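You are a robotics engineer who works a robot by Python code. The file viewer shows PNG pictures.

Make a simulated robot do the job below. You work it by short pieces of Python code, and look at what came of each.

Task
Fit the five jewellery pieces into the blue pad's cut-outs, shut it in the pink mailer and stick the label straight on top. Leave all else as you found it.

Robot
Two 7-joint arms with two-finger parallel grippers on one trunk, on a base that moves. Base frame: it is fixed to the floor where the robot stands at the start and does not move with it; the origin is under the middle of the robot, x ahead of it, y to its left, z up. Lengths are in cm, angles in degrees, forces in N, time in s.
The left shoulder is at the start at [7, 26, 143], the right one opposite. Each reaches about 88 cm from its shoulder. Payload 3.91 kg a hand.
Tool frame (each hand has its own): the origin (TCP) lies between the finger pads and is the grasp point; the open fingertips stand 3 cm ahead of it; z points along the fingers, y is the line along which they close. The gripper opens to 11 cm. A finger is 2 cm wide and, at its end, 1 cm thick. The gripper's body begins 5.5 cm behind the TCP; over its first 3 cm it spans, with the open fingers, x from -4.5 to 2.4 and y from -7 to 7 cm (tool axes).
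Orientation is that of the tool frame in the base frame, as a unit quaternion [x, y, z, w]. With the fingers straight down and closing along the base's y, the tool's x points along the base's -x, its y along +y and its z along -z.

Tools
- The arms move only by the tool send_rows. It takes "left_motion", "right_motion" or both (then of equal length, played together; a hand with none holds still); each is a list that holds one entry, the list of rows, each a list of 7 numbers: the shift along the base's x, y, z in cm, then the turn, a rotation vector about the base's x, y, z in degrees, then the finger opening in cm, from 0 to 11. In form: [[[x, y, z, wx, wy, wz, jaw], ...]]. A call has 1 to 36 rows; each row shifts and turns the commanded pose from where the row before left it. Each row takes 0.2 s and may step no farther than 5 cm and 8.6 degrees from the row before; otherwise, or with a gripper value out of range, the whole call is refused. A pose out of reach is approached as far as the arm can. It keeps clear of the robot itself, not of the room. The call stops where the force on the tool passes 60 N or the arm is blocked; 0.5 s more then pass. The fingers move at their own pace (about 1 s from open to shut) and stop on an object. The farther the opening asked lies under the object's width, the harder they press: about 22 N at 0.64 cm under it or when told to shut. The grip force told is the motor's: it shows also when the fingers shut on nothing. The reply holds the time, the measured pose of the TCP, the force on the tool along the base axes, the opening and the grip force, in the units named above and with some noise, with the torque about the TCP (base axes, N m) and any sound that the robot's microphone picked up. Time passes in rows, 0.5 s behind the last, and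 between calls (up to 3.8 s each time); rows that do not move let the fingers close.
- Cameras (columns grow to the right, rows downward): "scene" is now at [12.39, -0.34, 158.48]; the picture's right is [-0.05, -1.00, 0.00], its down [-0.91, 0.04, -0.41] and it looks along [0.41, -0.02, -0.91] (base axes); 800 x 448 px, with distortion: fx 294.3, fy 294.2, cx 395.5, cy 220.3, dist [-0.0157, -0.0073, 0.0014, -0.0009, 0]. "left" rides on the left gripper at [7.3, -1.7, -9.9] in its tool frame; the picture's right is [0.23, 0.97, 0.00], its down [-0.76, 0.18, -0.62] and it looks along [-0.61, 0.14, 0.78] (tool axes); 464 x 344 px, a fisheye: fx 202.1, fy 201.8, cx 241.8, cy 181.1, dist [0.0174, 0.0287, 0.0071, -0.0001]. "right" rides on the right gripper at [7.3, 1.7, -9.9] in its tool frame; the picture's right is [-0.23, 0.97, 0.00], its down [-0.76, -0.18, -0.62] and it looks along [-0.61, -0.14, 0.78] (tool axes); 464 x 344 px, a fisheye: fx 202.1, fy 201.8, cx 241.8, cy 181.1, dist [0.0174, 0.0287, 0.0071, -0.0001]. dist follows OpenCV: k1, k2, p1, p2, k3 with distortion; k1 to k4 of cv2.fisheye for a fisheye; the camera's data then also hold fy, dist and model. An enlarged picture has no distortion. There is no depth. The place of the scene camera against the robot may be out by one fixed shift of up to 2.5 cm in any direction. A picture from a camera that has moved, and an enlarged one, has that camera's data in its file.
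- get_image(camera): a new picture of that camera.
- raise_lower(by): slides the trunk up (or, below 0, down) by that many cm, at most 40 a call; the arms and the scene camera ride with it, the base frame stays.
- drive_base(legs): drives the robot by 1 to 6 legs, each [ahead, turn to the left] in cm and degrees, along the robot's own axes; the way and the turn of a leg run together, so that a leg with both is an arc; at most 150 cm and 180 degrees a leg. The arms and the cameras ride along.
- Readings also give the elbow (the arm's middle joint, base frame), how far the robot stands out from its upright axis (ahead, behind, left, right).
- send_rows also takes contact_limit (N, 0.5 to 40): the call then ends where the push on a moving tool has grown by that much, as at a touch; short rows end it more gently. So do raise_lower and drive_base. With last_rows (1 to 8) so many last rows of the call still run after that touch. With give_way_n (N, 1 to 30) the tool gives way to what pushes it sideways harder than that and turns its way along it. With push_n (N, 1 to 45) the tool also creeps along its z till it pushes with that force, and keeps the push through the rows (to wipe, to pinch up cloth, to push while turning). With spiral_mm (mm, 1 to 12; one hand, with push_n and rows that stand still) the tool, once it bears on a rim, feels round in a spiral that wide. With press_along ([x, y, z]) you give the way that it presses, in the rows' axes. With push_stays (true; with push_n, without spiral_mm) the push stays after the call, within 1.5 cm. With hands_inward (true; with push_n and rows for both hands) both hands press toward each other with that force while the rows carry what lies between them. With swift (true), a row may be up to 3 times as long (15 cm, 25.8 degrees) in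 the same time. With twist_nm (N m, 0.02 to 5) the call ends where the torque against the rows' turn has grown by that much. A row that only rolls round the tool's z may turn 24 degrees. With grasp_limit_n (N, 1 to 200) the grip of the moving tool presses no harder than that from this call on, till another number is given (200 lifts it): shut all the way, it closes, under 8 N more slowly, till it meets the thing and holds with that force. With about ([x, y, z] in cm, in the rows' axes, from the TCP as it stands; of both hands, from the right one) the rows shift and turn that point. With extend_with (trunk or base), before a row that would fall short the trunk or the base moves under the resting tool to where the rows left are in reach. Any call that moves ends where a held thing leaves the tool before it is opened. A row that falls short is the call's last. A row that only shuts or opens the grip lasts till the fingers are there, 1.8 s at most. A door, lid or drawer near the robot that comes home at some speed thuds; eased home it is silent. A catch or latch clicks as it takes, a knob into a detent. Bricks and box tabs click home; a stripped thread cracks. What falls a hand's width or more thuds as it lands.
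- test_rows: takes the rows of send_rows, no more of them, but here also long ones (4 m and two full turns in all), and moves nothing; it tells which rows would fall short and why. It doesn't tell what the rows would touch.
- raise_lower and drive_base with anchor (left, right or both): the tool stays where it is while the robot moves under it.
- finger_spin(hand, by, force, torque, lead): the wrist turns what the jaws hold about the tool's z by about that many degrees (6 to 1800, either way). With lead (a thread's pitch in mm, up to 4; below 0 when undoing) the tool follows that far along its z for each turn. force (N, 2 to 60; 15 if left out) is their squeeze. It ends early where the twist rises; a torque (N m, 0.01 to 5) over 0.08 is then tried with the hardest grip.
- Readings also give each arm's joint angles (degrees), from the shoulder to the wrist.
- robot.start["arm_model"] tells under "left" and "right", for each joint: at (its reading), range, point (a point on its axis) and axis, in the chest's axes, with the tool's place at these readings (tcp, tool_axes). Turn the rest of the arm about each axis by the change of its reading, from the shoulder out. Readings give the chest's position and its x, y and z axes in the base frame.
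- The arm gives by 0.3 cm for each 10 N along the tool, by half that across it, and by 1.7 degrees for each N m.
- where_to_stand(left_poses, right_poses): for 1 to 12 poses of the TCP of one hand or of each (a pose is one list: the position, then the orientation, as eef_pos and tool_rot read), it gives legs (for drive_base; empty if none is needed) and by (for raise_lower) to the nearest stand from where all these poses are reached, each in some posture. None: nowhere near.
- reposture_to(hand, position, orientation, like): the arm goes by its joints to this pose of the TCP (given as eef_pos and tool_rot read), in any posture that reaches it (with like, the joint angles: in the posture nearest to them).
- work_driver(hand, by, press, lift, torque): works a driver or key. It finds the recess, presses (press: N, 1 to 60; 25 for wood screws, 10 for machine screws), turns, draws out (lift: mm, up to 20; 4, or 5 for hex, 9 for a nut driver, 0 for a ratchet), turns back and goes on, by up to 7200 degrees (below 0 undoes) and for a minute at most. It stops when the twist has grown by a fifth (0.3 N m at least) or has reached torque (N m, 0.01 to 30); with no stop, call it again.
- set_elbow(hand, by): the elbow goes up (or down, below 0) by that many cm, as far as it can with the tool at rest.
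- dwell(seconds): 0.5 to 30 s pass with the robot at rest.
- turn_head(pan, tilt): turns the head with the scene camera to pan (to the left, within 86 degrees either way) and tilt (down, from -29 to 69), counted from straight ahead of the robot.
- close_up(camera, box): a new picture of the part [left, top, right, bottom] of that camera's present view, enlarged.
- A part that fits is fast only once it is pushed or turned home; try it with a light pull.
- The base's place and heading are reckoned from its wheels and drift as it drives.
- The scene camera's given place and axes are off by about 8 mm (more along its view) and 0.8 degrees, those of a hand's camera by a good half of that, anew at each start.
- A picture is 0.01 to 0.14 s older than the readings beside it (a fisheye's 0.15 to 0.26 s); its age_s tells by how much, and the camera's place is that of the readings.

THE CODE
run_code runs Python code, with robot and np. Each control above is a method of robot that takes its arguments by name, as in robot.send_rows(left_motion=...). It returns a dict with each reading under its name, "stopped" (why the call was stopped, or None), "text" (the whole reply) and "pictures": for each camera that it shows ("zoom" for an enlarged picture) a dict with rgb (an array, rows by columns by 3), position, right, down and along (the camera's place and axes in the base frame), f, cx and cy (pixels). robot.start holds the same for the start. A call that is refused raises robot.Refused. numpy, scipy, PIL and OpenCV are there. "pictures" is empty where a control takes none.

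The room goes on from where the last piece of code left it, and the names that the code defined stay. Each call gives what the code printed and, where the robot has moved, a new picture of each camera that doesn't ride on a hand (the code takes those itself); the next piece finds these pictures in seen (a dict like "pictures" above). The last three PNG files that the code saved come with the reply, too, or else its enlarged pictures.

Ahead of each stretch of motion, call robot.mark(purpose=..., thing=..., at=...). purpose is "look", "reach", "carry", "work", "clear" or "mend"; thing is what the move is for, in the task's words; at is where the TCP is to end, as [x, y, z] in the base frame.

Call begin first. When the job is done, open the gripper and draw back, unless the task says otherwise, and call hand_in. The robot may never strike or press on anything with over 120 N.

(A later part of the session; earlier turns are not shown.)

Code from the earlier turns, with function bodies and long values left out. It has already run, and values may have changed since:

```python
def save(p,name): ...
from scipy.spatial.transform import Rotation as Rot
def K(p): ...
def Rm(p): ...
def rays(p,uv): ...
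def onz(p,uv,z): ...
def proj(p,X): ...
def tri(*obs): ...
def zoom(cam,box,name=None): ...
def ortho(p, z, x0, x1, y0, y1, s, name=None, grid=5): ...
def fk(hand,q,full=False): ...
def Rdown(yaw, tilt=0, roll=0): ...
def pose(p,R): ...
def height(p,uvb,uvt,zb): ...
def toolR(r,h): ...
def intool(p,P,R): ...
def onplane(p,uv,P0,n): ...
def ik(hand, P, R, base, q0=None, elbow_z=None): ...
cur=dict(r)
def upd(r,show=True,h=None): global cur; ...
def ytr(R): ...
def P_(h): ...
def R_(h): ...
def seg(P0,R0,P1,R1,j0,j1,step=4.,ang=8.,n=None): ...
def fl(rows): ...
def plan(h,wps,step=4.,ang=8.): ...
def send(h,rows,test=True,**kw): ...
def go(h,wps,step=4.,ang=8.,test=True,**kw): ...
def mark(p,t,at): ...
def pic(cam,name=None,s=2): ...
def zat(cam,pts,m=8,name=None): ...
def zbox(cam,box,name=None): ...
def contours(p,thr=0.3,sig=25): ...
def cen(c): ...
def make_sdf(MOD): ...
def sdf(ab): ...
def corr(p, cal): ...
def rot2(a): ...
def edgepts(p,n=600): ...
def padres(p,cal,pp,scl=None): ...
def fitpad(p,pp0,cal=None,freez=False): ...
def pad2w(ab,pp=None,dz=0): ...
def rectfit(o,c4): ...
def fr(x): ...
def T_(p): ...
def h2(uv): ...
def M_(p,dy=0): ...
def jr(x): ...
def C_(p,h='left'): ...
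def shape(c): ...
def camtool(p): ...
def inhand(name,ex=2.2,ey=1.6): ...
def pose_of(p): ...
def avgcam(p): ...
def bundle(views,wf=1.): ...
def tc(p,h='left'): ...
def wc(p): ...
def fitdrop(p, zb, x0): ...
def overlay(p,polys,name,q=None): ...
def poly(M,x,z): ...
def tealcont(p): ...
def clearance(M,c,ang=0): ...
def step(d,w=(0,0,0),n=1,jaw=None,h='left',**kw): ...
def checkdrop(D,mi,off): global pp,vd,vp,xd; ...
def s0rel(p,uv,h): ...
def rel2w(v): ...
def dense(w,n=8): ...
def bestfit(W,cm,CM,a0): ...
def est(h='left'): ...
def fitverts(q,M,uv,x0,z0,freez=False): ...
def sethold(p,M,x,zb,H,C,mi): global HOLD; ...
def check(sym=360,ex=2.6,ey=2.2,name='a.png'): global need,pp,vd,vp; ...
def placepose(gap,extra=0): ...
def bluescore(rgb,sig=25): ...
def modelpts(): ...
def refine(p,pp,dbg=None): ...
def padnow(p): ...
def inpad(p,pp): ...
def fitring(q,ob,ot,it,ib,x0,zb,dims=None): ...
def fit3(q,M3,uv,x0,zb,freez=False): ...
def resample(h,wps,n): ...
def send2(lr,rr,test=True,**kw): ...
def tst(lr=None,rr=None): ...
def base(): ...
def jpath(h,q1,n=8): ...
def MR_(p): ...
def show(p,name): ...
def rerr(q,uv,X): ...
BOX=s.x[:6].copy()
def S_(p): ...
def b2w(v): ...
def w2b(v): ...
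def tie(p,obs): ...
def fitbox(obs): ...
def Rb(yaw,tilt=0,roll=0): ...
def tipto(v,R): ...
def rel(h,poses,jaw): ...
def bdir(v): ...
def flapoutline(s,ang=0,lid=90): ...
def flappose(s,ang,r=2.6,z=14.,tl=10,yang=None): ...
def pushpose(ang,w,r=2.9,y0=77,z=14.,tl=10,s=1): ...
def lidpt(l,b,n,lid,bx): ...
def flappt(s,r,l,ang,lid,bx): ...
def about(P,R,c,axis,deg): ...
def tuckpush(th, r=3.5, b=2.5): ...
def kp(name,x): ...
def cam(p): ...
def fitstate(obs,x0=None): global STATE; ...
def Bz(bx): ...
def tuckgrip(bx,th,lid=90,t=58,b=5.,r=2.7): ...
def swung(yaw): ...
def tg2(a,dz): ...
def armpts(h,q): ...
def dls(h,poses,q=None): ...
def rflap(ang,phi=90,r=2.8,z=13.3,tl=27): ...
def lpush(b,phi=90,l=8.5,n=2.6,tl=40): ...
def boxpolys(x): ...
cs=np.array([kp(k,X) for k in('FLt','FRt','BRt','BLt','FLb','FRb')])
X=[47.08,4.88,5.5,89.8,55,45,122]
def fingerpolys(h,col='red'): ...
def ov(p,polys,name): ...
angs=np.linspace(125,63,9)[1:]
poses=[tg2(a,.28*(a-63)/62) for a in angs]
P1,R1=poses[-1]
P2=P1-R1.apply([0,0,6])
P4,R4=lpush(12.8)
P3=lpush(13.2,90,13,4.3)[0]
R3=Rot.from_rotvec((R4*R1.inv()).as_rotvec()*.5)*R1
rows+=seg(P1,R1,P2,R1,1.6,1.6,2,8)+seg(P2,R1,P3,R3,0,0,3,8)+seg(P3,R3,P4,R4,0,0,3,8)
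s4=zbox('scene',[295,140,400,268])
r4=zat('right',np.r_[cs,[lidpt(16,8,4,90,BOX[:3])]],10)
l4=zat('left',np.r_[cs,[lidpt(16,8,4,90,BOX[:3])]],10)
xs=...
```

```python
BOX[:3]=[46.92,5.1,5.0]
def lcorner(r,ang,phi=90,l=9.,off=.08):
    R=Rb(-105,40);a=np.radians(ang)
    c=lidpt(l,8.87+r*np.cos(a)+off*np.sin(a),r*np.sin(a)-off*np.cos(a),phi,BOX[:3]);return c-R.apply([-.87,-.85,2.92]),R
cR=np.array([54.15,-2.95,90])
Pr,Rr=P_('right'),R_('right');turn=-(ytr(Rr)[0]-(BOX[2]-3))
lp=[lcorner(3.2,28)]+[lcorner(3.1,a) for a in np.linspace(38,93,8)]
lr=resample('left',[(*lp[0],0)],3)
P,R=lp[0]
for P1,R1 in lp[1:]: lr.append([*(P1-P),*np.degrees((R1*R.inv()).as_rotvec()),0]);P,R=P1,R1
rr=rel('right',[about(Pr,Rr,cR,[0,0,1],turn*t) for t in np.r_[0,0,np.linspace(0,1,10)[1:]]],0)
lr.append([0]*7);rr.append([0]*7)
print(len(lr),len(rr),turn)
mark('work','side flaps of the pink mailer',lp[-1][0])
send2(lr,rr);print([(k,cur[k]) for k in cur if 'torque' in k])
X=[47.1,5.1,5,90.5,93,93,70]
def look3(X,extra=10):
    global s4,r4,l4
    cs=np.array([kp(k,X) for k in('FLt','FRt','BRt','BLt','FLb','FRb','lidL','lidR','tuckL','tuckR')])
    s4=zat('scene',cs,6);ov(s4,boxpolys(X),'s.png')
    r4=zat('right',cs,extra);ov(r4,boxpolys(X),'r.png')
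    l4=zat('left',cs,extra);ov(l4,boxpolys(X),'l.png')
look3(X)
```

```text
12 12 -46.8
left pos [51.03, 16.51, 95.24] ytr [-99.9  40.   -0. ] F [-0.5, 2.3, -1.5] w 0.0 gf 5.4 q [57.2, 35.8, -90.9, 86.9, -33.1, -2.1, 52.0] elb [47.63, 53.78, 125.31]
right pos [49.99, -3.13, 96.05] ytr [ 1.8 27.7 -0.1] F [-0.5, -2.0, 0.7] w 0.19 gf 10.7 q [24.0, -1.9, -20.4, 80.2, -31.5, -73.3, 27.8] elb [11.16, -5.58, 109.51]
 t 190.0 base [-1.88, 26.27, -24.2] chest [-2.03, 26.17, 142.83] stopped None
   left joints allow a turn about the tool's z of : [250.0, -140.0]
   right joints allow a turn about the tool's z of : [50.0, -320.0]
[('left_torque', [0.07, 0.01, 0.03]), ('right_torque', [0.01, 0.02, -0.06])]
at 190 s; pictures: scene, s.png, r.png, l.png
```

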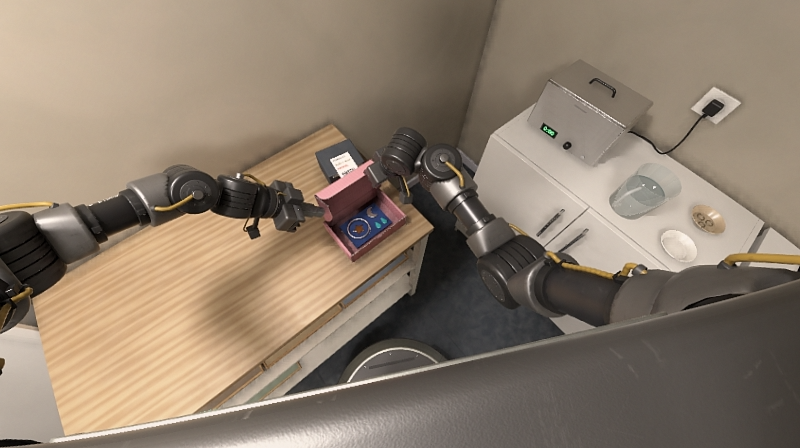

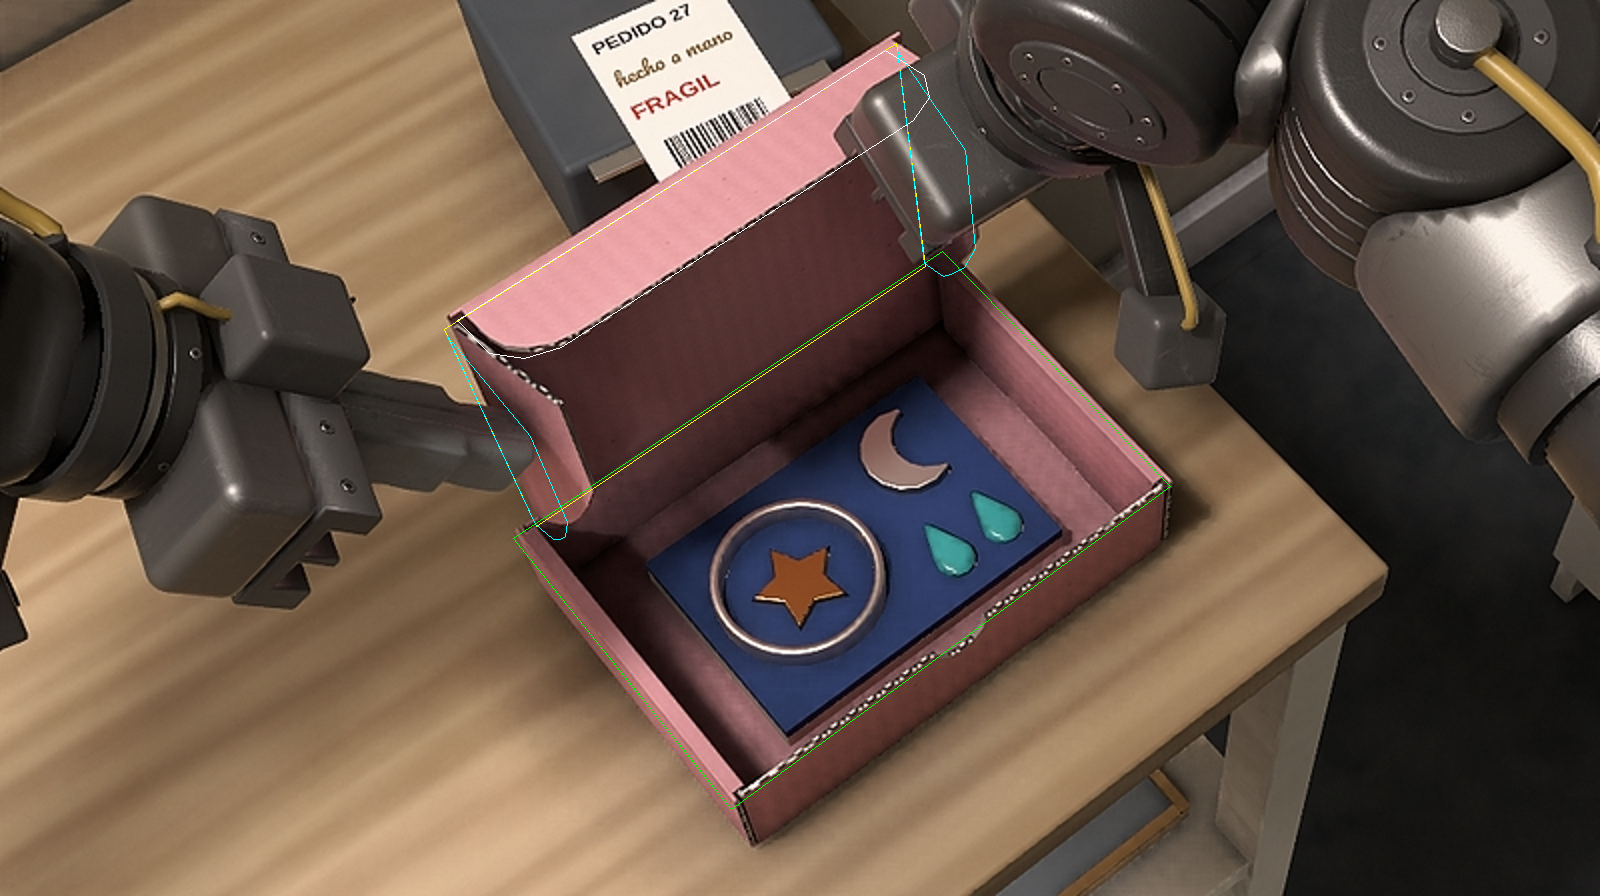

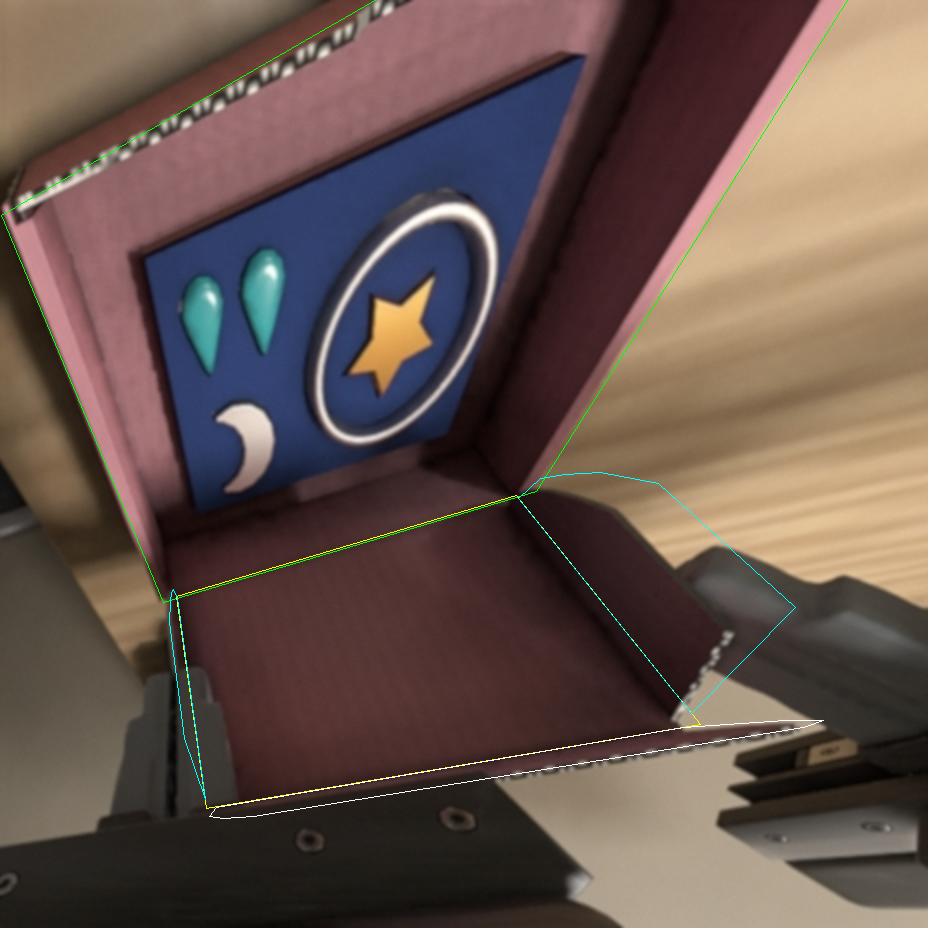

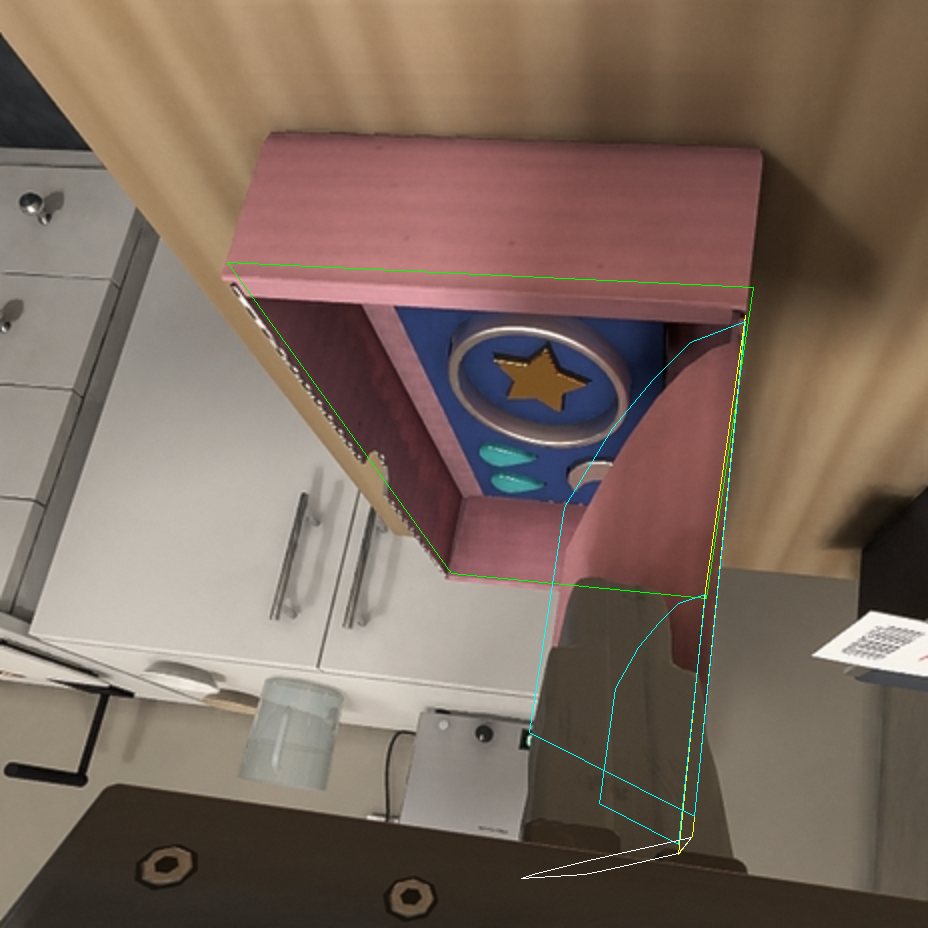

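```python
BOX[:3]=[46.95,4.87,5.0]
def lrear(r,ang,phi,l=8.85,off=.08):
    R=Rb(-105,40);a=np.radians(ang)
    c=lidpt(l,8.87+r*np.cos(a)+off*np.sin(a),r*np.sin(a)-off*np.cos(a),phi,BOX[:3]);return c-R.apply([-.87,.85,2.92]),R
print(w2b(P_('left')+R_('left').apply([-.87,.85,2.92])))
ph=np.linspace(90.5,35,10)[1:]
Pr,Rr=P_('right'),R_('right');hR=np.array([54.08,-2.95,84.5])
rp=[about(Pr,Rr,hR,bdir([0,1,0]),-(90.5-f)) for f in ph]
lp=[lrear(1.55+.35*t,110-10*min(1,t*2),f) for f,t in zip(ph,np.linspace(0,1,10)[1:])]
lr=rel('left',lp,0)+[[0]*7];rr=rel('right',rp,0)+[[0]*7]
print(np.array(lr)[:3],rp[-1][0])
mark('work','lid of the pink mailer',rp[-1][0])
send2(lr,rr,contact_limit=9);print([(k,cur[k]) for k in cur if 'torque' in k])
X=[47.1,4.9,5,35,100,93,70];look3(X)
```

```text
[ 5.24  8.56 13.56]
[[-1.   -0.19 -0.41 -0.02 -0.01 -0.07  0.  ]
 [-0.97 -0.03 -0.32  0.    0.    0.    0.  ]
 [-0.93 -0.03 -0.43  0.    0.    0.    0.  ]] [42.27 -3.81 87.67]
left pos [44.15, 15.92, 89.67] ytr [-99.9  40.    0.1] F [0.0, 0.8, -0.5] w 0.0 gf 5.6 q [48.3, 33.4, -92.1, 89.1, -26.1, -9.7, 48.2] elb [45.01, 53.82, 120.48]
right pos [42.25, -3.87, 87.6] ytr [-18.2  83.   21.2] F [0.0, -0.5, 2.2] w 0.19 gf 10.9 q [3.7, 9.1, -34.5, 66.9, 6.1, 17.2, 14.8] elb [-3.32, -6.57, 105.18]
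 t 195.3 base [-1.88, 26.27, -24.2] chest [-2.07, 26.2, 142.83] stopped None
   left joints allow a turn about the tool's z of : [240.0, -170.0]
   right joints allow a turn about the tool's z of : [160.0, -250.0]
[('left_torque', [0.06, 0.01, 0.03]), ('right_torque', [0.0, -0.15, -0.02])]
at 195 s; pictures: scene, s.png, r.png, l.png
```

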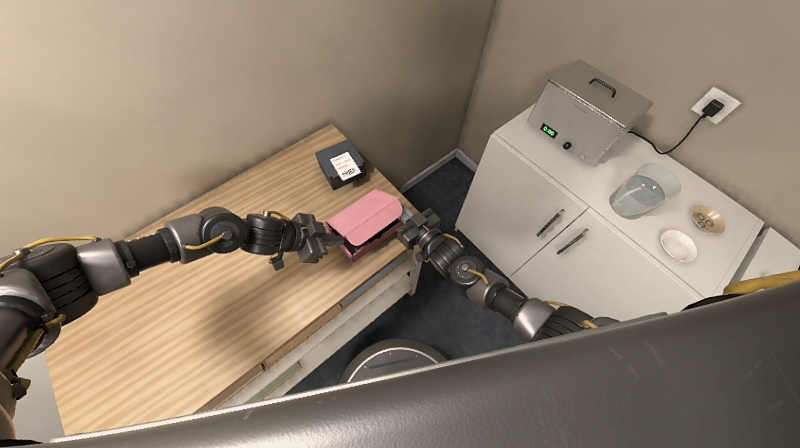

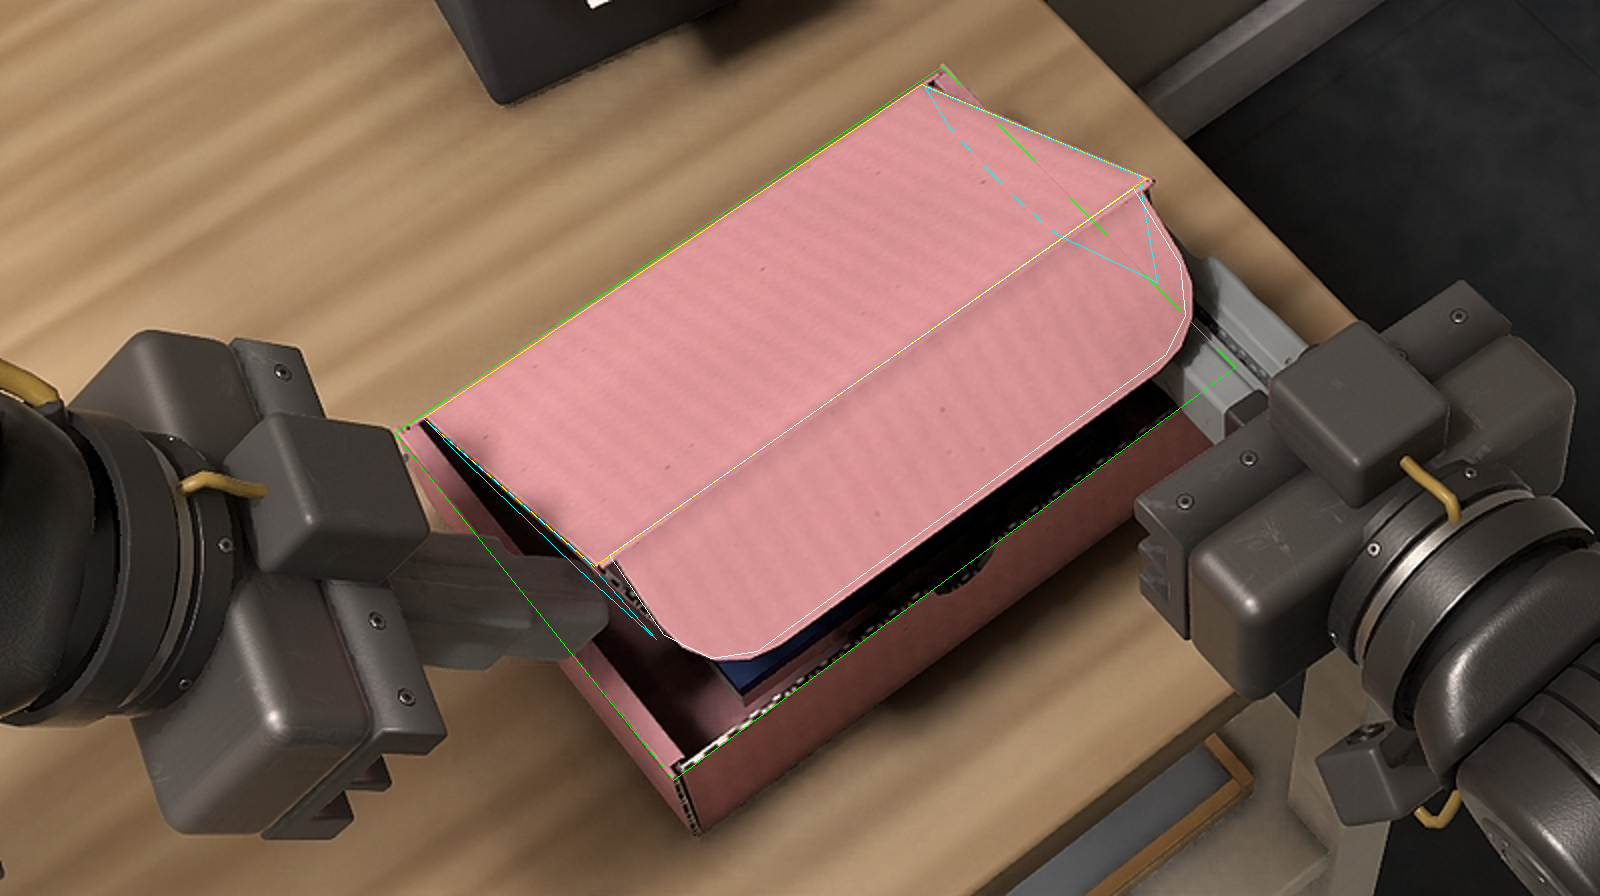

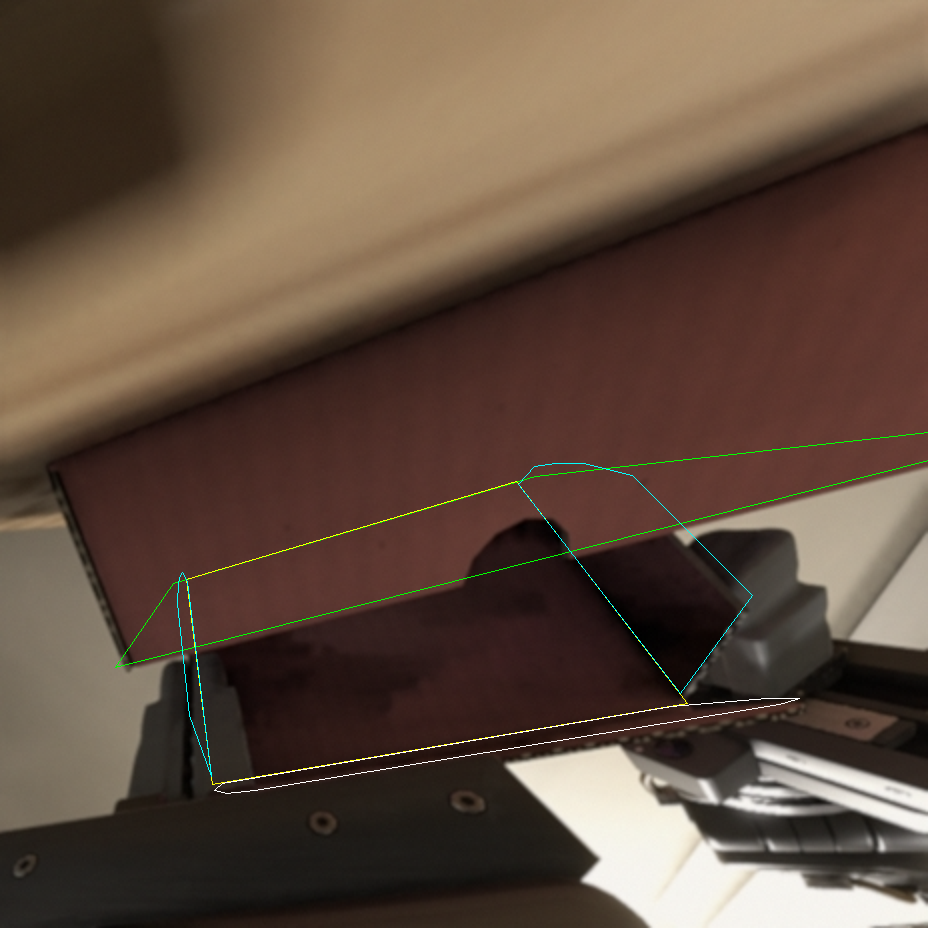

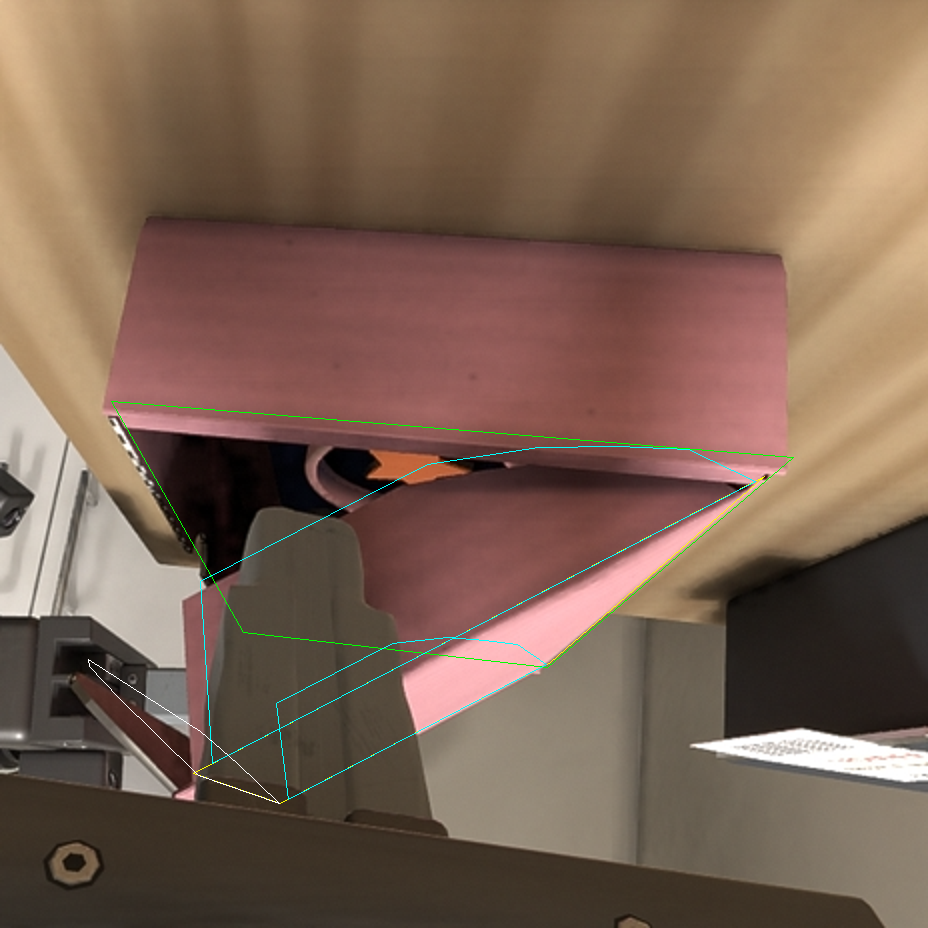

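```python
print('table edge',w2b(onz(cam(s4),h2([(1240,683),(935,893)]),80)))
lLab6=zat('left',np.array([[59,-3,87],[59,5,87],[72,5,87],[72,-3,87]]),6,'lab.png')
BOX[:3]=[46.97,4.85,5.0]
def ltop(phi,gap=0.,l=4.6,b=0.,tl=25):
    R=Rb(-90,tl);c=lidpt(l,b,-.08,phi,BOX[:3])+[0,0,gap];return c-R.apply([.85,-.85,2.95]),R
Pr,Rr=P_('right'),R_('right');Pl,Rl=P_('left'),R_('left')
rp=[about(Pr,Rr,hR,bdir([0,1,0]),-d) for d in (2.5,5)]
lp=[lrear(1.9,97,32.5),lrear(1.9,90,30)]
lr=rel('left',lp,0);P1,R1=lp[-1]
P2=P1+bdir([0,1.8,.3]);P3=P1+bdir([2,1.6,3.2]);P5,R5=ltop(30,.5);P4=ltop(30,1.8,b=3)[0]
R3=Rot.from_rotvec((R5*R1.inv()).as_rotvec()*.3)*R1
lr+=seg(P1,R1,P2,R1,0,0,1,8)+seg(P2,R1,P3,R3,0,0,2,8)+seg(P3,R3,P4,R5,0,0,3,8)+seg(P4,R5,P5,R5,0,0,1.7,8)+[[0]*7]
rr=rel('right',rp,0);rr+=[[0]*7]*(len(lr)-len(rr))
for P,R in((P1,R1),(P2,R1),(P3,R3),(P4,R5),(P5,R5)): print(w2b(P+R.apply([.9,-.9,3])),w2b(P+R.apply([-.9,.9,3])))
mark('reach','lid of the pink mailer',P5)
send2(lr,rr);print([(k,cur[k]) for k in cur if 'torque' in k])
X=[47.1,4.9,5,30,87,93,73];look3(X)
```

```text
table edge [[-12.68  -4.9    0.  ]
 [-12.07   5.62   0.  ]]
[-3.34 10.66  6.08] [-1.96  8.87  7.24]
[-3.34 12.46  6.38] [-1.96 10.67  7.54]
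[-1.24 12.4   9.2 ] [ 0.27 10.63 10.23]
[2.64 3.02 8.6 ] [4.44 1.39 9.36]
[2.64 0.02 7.3 ] [ 4.44 -1.61  8.06]
left pos [50.38, 5.78, 90.47] ytr [-85.5  25.3   0.2] F [0.1, -0.8, -0.5] w 0.0 gf 5.9 q [57.9, 12.3, -91.1, 66.1, -42.7, -17.6, 68.4] elb [45.98, 38.89, 123.19]
right pos [42.0, -3.9, 86.65] ytr [-48.4  86.7  51.6] F [-0.2, 0.4, 0.6] w 0.19 gf 11.5 q [5.0, 7.2, -34.1, 59.0, 6.9, 27.6, 14.8] elb [-1.94, -5.51, 105.5]
 t 198.1 base [-1.88, 26.27, -24.2] chest [-2.09, 26.19, 142.87] stopped None
   left joints allow a turn about the tool's z of : [280.0, -180.0]
   right joints allow a turn about the tool's z of : [190.0, -260.0]
[('left_torque', [0.02, 0.01, 0.01]), ('right_torque', [-0.09, 0.01, -0.03])]
at 198 s; pictures: scene, s.png, r.png, l.png
```

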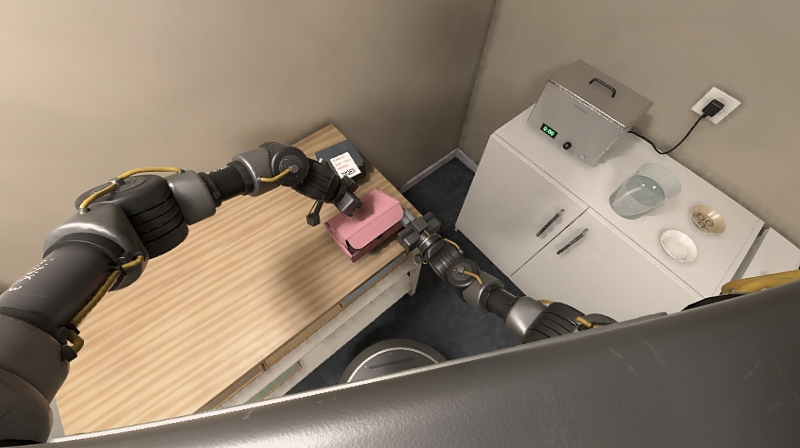

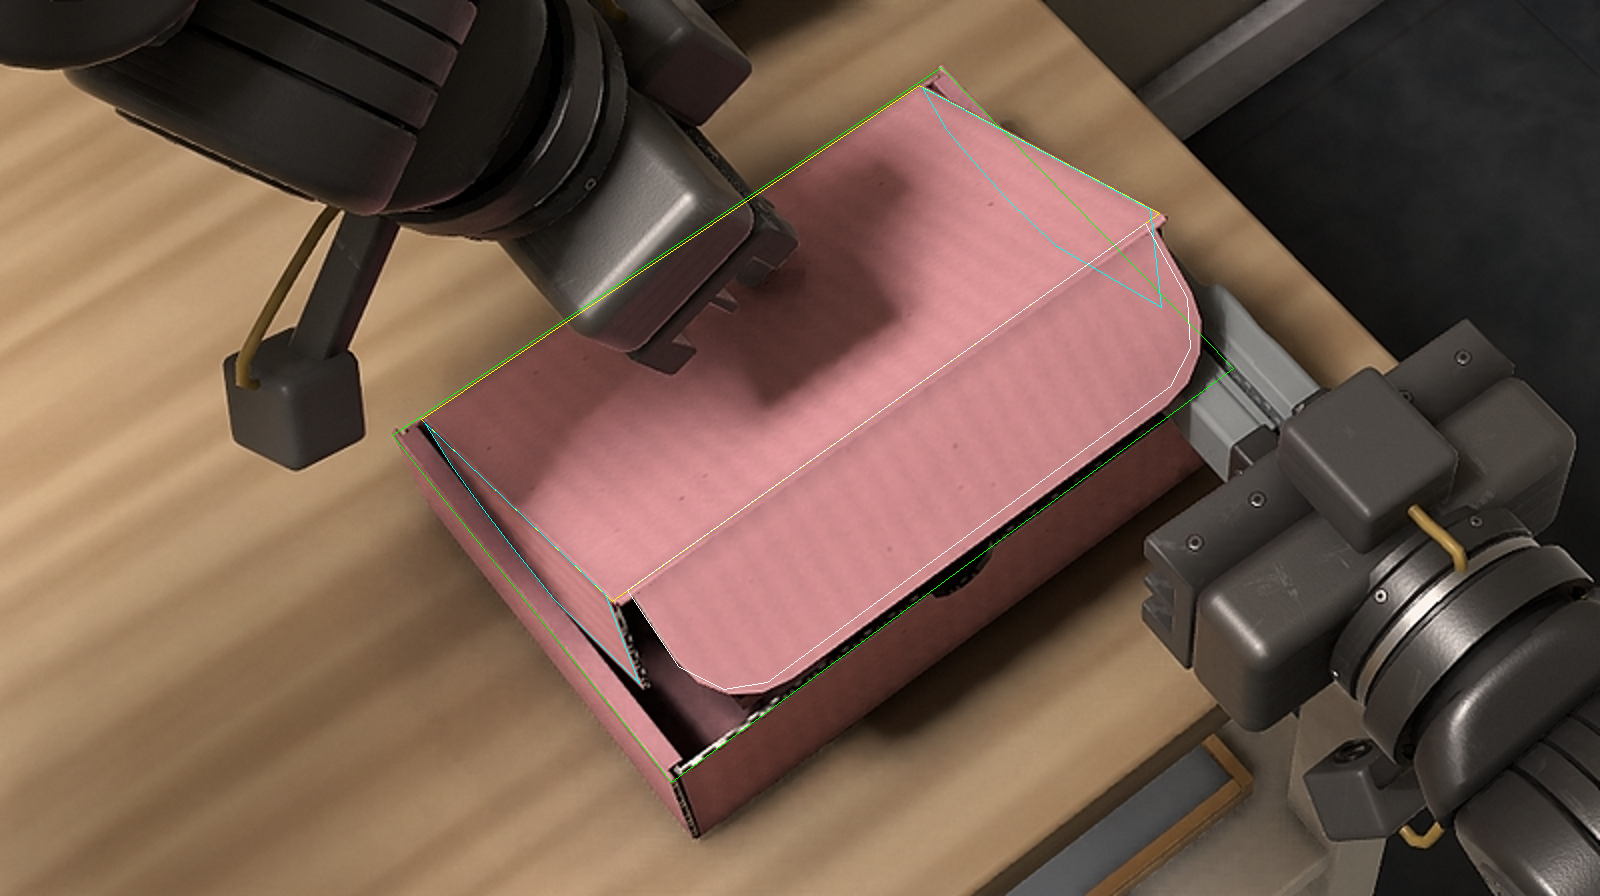

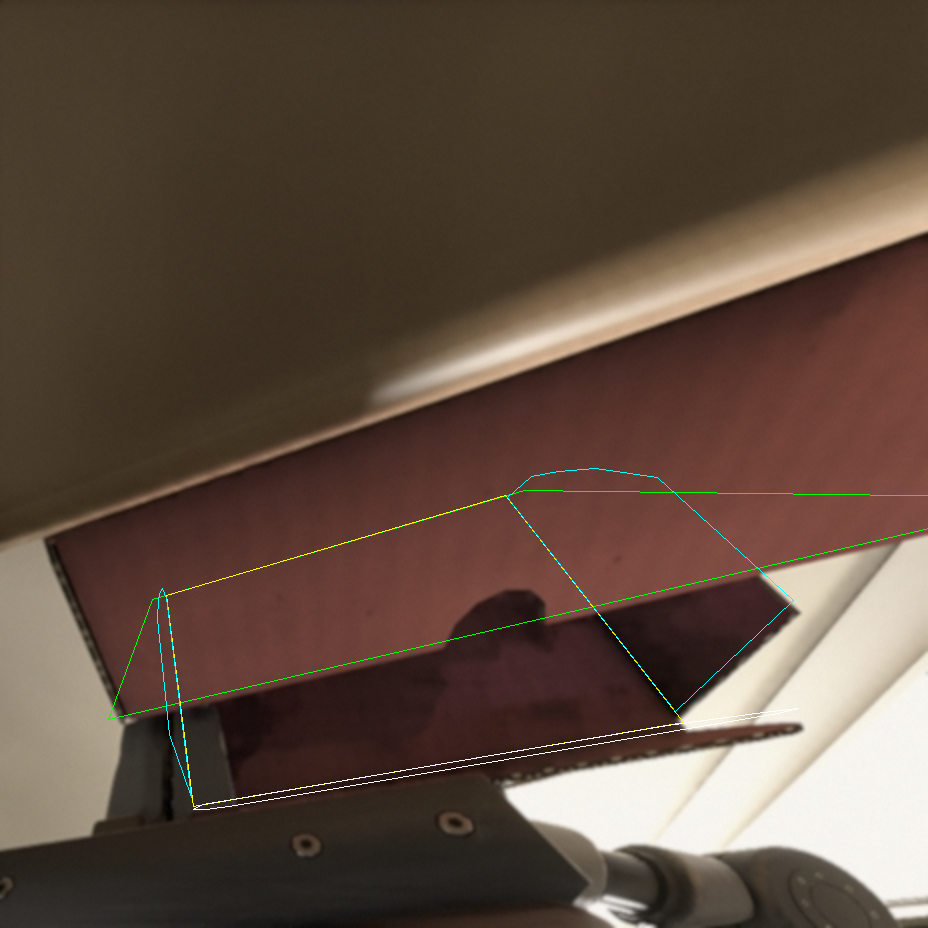

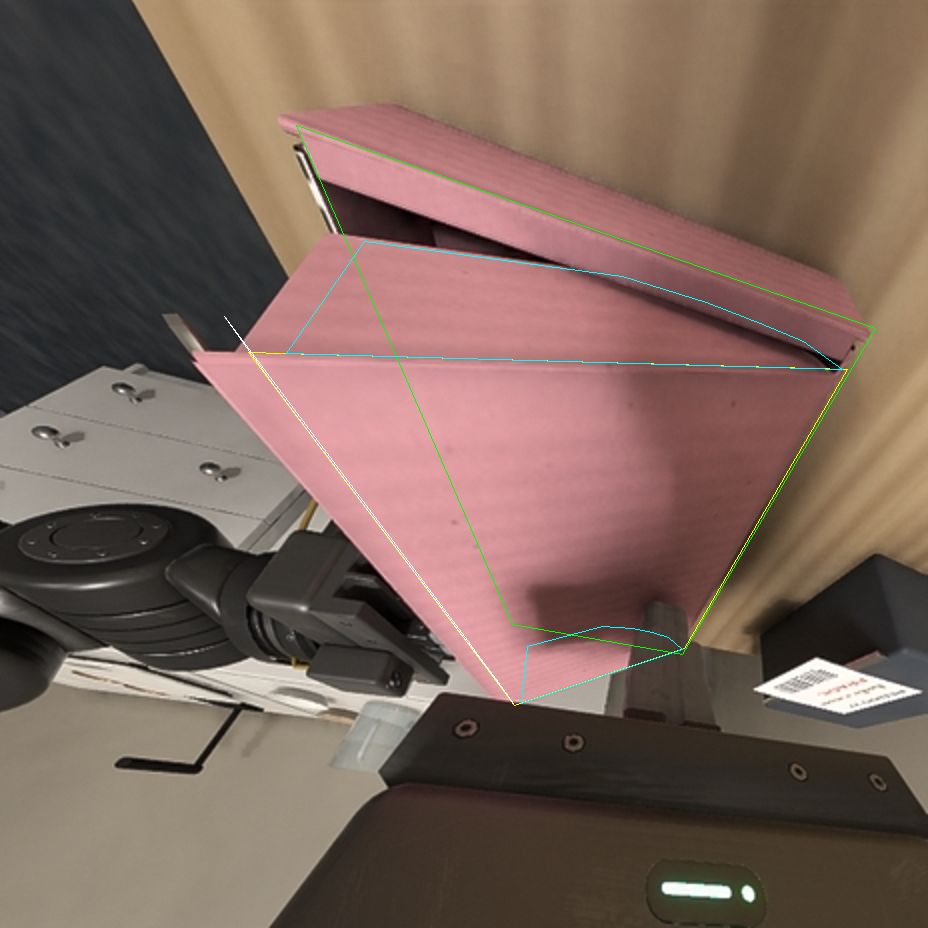

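```python
lLab7=zat('left',np.array([[59,-3,87],[59,5,87],[72,5,87],[72,-3,87]]),6,'lab.png')
BL=np.array([46.8,4.85,5.0]);BR=np.array([46.95,4.95,5.0])
def rtuck(phi,psi,r=3.2,gap=0.,L=13.0):
    R=Rdown(BR[2],88);f,p=np.radians(phi),np.radians(psi);o=.08+gap
    v=np.array([6.63-L*np.cos(f)-r*np.cos(p)-o*np.sin(p),0,4.5+L*np.sin(f)-r*np.sin(p)+o*np.cos(p)])
    return np.r_[BR[:2]+rot2(BR[2])@v[:2],80+v[2]]-R.apply([.85,0,2.95]),R
BOX[:3]=BL
Pr,Rr=P_('right'),R_('right');Pl,Rl=P_('left'),R_('left')
Pa,Ra=ltop(30,.05);print(Pa-Pl)
P1=Pr-Rr.apply([0,0,7.]);P2,R2=rtuck(25,42,gap=.9);Pm=P1+bdir([-.4,2,1.4])
rr=[[0,0,0,0,0,0,0],[0,0,0,0,0,0,1.5],[0,0,0,0,0,0,1.5]]+seg(Pr,Rr,P1,Rr,1.5,1.5,2.4,8)+seg(P1,Rr,Pm,Rr,1.5,1.5,2.6,8)
Pn=P2+bdir([-.8,-2.5,.3]);rr+=seg(Pm,Rr,Pn,R2,7,7,2.5,8)+seg(Pn,R2,P2,R2,7,7,1.5,8)+[[0,0,0,0,0,0,7]]
lp=[(Pa,Ra)]*7+[ltop(f) for f in (28.5,26.7,25)];lp+=[lp[-1]]*(len(rr)-len(lp))
lr=rel('left',lp,0)
for P in(Pr,P1,Pm,Pn,P2): print(w2b(P+Rr.apply([.95,0,3])))
mark('reach','tuck flap of the pink mailer',P2)
send2(lr,rr);print([(k,cur[k]) for k in cur if 'torque' in k])
X=[47.05,4.87,5,25,87,87,68];look3(X)
```

```text
[-0.1  -0.15 -0.52]
[-2.58 -8.35  5.6 ]
[-9.57 -8.13  5.84]
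[-9.97 -6.13  7.24]
[-8.78 -2.46  8.78]
[-7.98  0.04  8.48]
left pos [50.12, 5.63, 89.6] ytr [-84.8  25.1  -0.4] F [0.1, 1.6, 3.9] w 0.0 gf 5.5 q [57.2, 11.4, -91.2, 64.3, -42.3, -17.3, 68.1] elb [45.42, 38.28, 122.56]
right pos [35.95, 4.09, 89.43] ytr [-2.2 88.   7.4] F [0.1, -1.1, 0.2] w 7.01 gf 0.0 q [-7.0, 8.1, -38.1, 77.1, 10.3, 20.9, 6.3] elb [-9.64, -2.59, 105.44]
 t 201.1 base [-1.88, 26.27, -24.2] chest [-2.08, 26.23, 142.84] stopped None
   left joints allow a turn about the tool's z of : [280.0, -180.0]
   right joints allow a turn about the tool's z of : [160.0, -220.0]
[('left_torque', [0.07, 0.05, -0.02]), ('right_torque', [-0.01, 0.01, 0.02])]
at 201 s; pictures: scene, s.png, r.png, l.png
```

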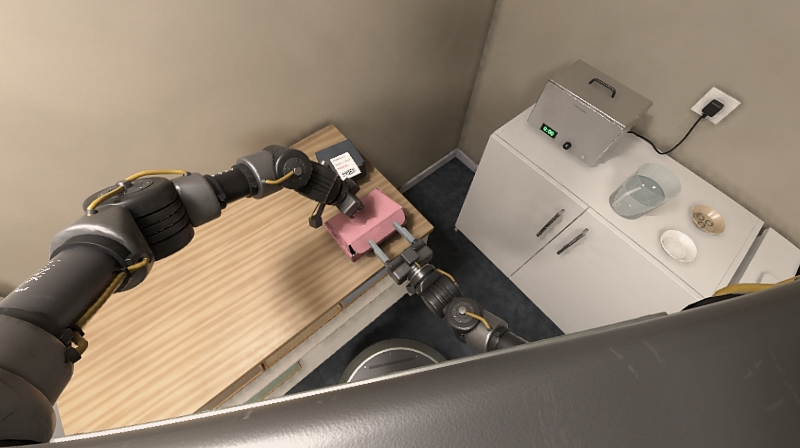

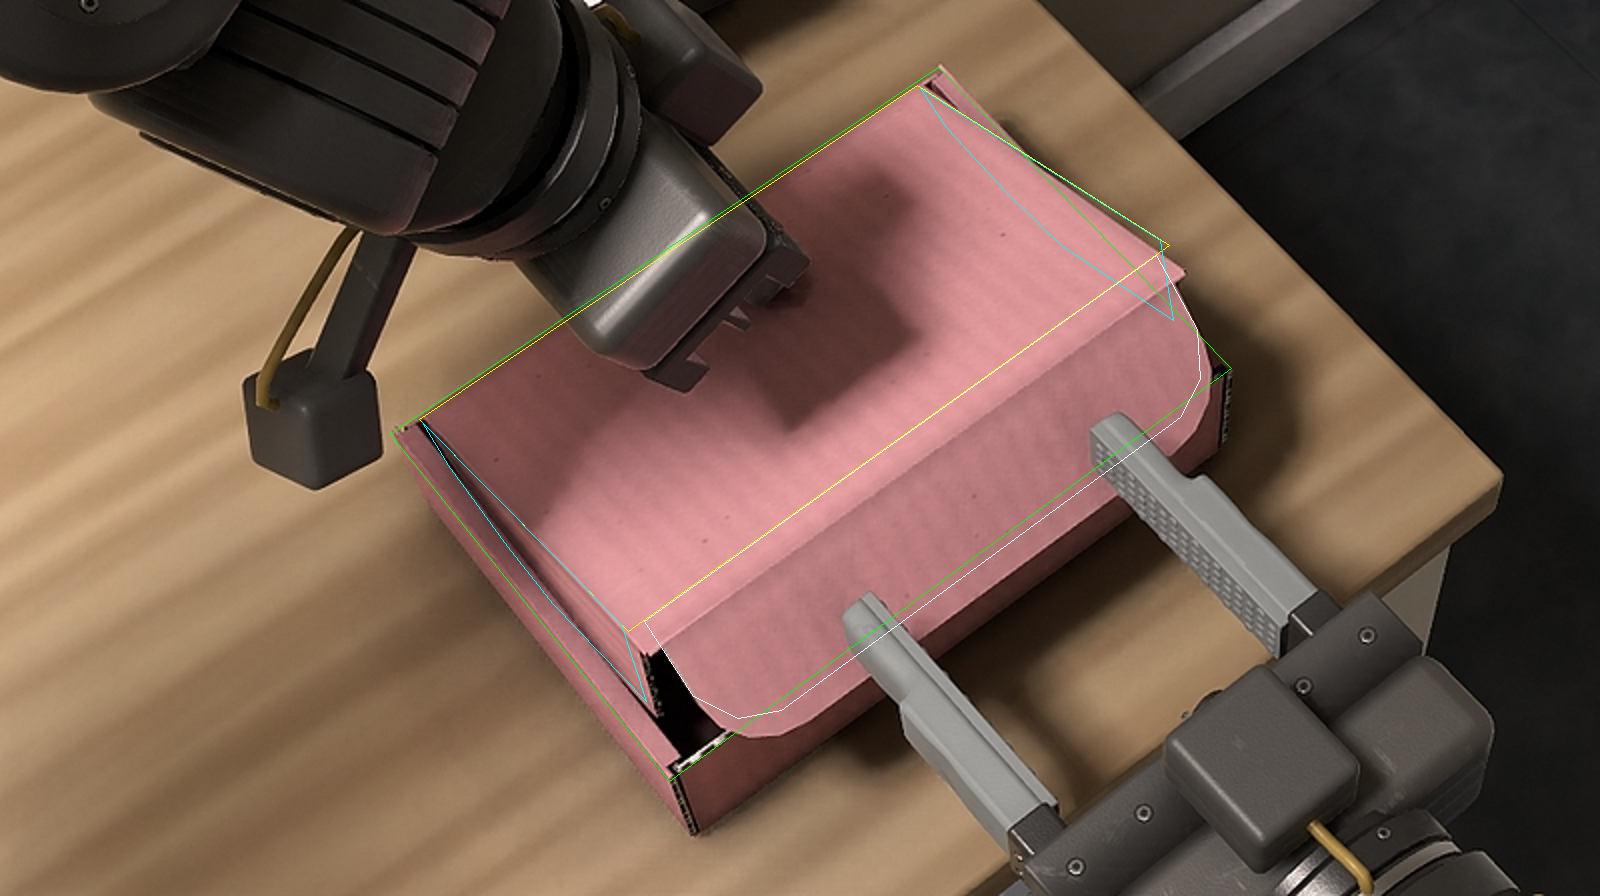

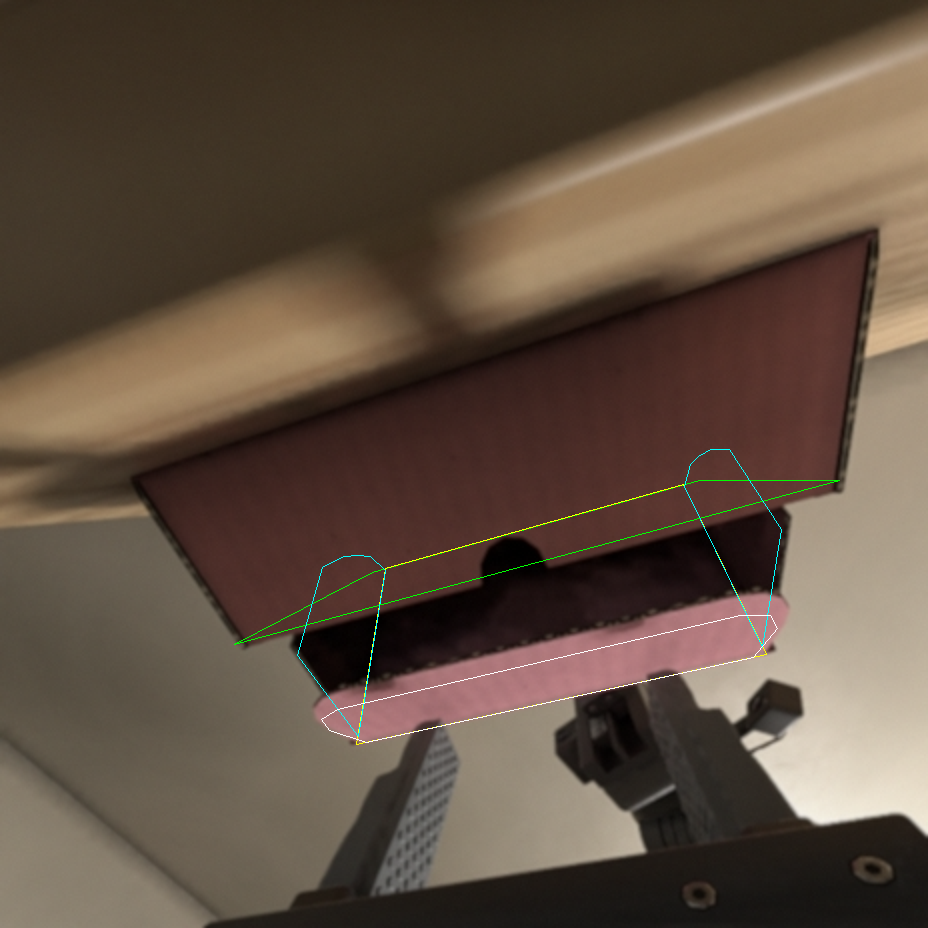

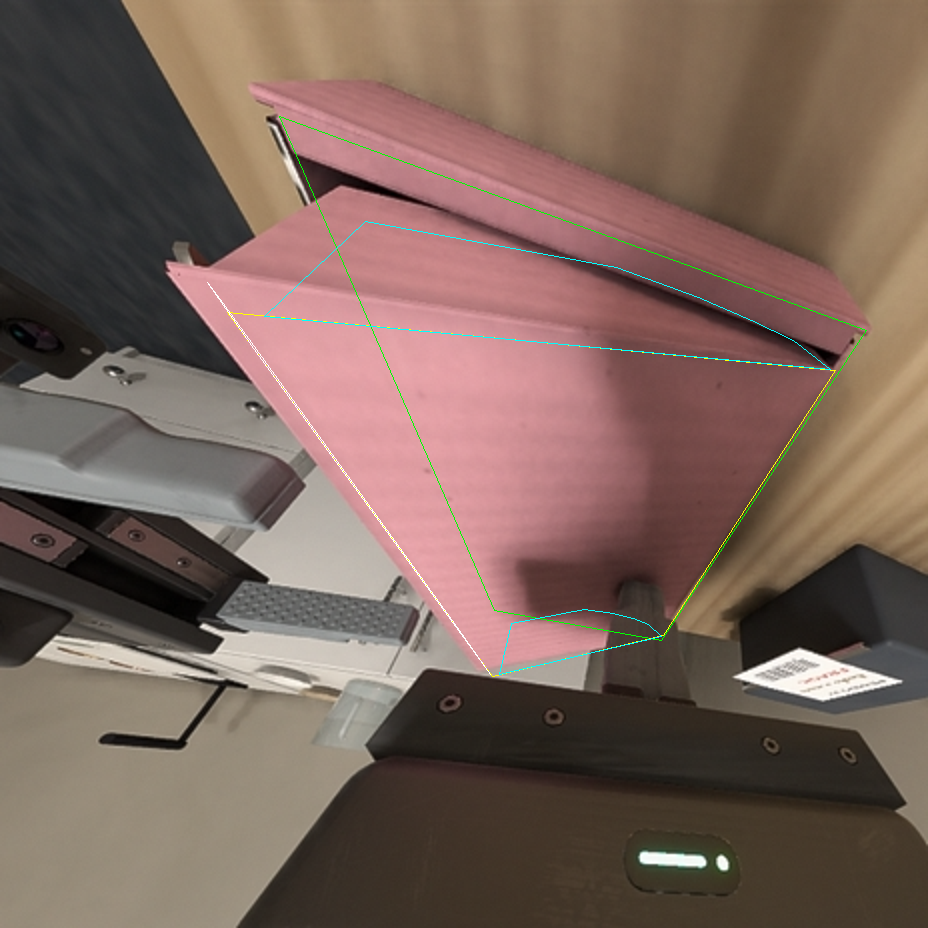

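```python
oS={'FLt':(668,779),'FRt':(1230,370),'BLt':(391,431),'BRt':(940,64),'FLb':(692,836),'FRb':(1226,445),'lidL':(643,655),'lidR':(1186,272),'tuckL':(783,735),'tuckR':(1187,443)}
oR={'FRt':(243,648),'FLt':(843,490),'FRb':(133,480),'FLb':(878,229),'lidR':(351,742),'lidL':(775,649),'tuckR':(332,688),'tuckL':(748,591)}
xs=fitstate([(s4,oS)],X);xr=fitstate([(r4,oR)],X);xx=fitstate([(s4,oS),(r4,oR)],X)
for k in oR:
    Pt,e=tri((cam(s4),h2(oS[k])),(cam(r4),h2(oR[k])));print(k,w2b(Pt),np.round(e,2))
Pt,e=tri((cam(s4),h2(oS['lidL'])),(cam(r4),h2(oR['lidL'])),(cam(l4),h2((168,268))));print(w2b(Pt),e)
print('right tip lower edge',w2b(P_('right')+R_('right').apply([.85,0,2.95])),'left',w2b(P_('left')+R_('left').apply([.85,-.85,2.95])))
```

```text
state [47.09  4.83  4.59 20.38 87.   87.   67.19] [0.01 0.03 0.02 0.06 0.04 0.05 0.02 0.11 0.11 0.04]
state [47.    5.03  5.16 23.33 87.   87.   72.44] [0.19 0.25 0.22 0.15 0.19 0.1  0.06 0.09]
state [46.97  4.97  4.77 22.55 87.   87.   69.4 ] [0.1  0.06 0.11 0.13 0.15 0.04 0.16 0.22 0.13 0.18 0.22 0.25 0.28 0.12 0.17 0.22 0.17 0.04]
FRt [-6.73 -9.72  4.71] [0.06 0.06]
FLt [-6.79  9.69  4.79] [0.04 0.04]
FRb [-6.6  -9.75 -0.09] [0.13 0.13]
FLb [-6.69  9.62  0.1 ] [0.06 0.06]
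lidR [-5.62 -8.88  9.53] [0.12 0.12]
lidL [-5.61  8.79  9.55] [0.01 0.01]
tuckR [-8.33 -6.62  6.33] [0.18 0.18]
tuckL [-8.31  6.76  6.41] [0.08 0.08]
[-5.68  8.85  9.63] [0.07249485531963881, 0.11412869141560128, 0.15694387362175471]
right tip lower edge [-8.14  0.06  8.48] left [ 2.33 -0.09  6.57]
at 201 s; pictures: none, as the robot has not moved
```

```python
BOX[:3]=[46.8,4.85,4.8]
def rt(a,z):
    R=Rdown(4.8,88);return b2w([a,0,z])-R.apply([.85,0,2.95]),R
rp=[rt(-5.5-3.1*np.cos(p)-.08*np.sin(p),9.45-3.1*np.sin(p)+.08*np.cos(p)) for p in np.radians([36,46,56,66,75,82,87])]
mark('work','tuck flap of the pink mailer',rp[-1][0])
send('right',rel('right',rp,7)+[[0,0,0,0,0,0,7]],contact_limit=10);print(cur['left_wrist_force'])
X=[47.05,4.87,4.7,21,87,87,108];look3(X)
```

```text
right pos [38.08, 4.09, 87.32] ytr [12.9 87.8 -8.1] F [-1.8, -2.6, 0.6] w 7.0 gf 0.7 q [-3.2, 5.2, -37.7, 68.3, 10.0, 24.5, 6.4] elb [-6.64, -1.89, 104.77]
 t 203.1 base [-1.88, 26.27, -24.2] chest [-2.06, 26.19, 142.84] stopped None
   right joints allow a turn about the tool's z of : [140.0, -240.0]
[0.0, 1.3, 1.0]
at 203 s; pictures: scene, s.png, r.png, l.png
```

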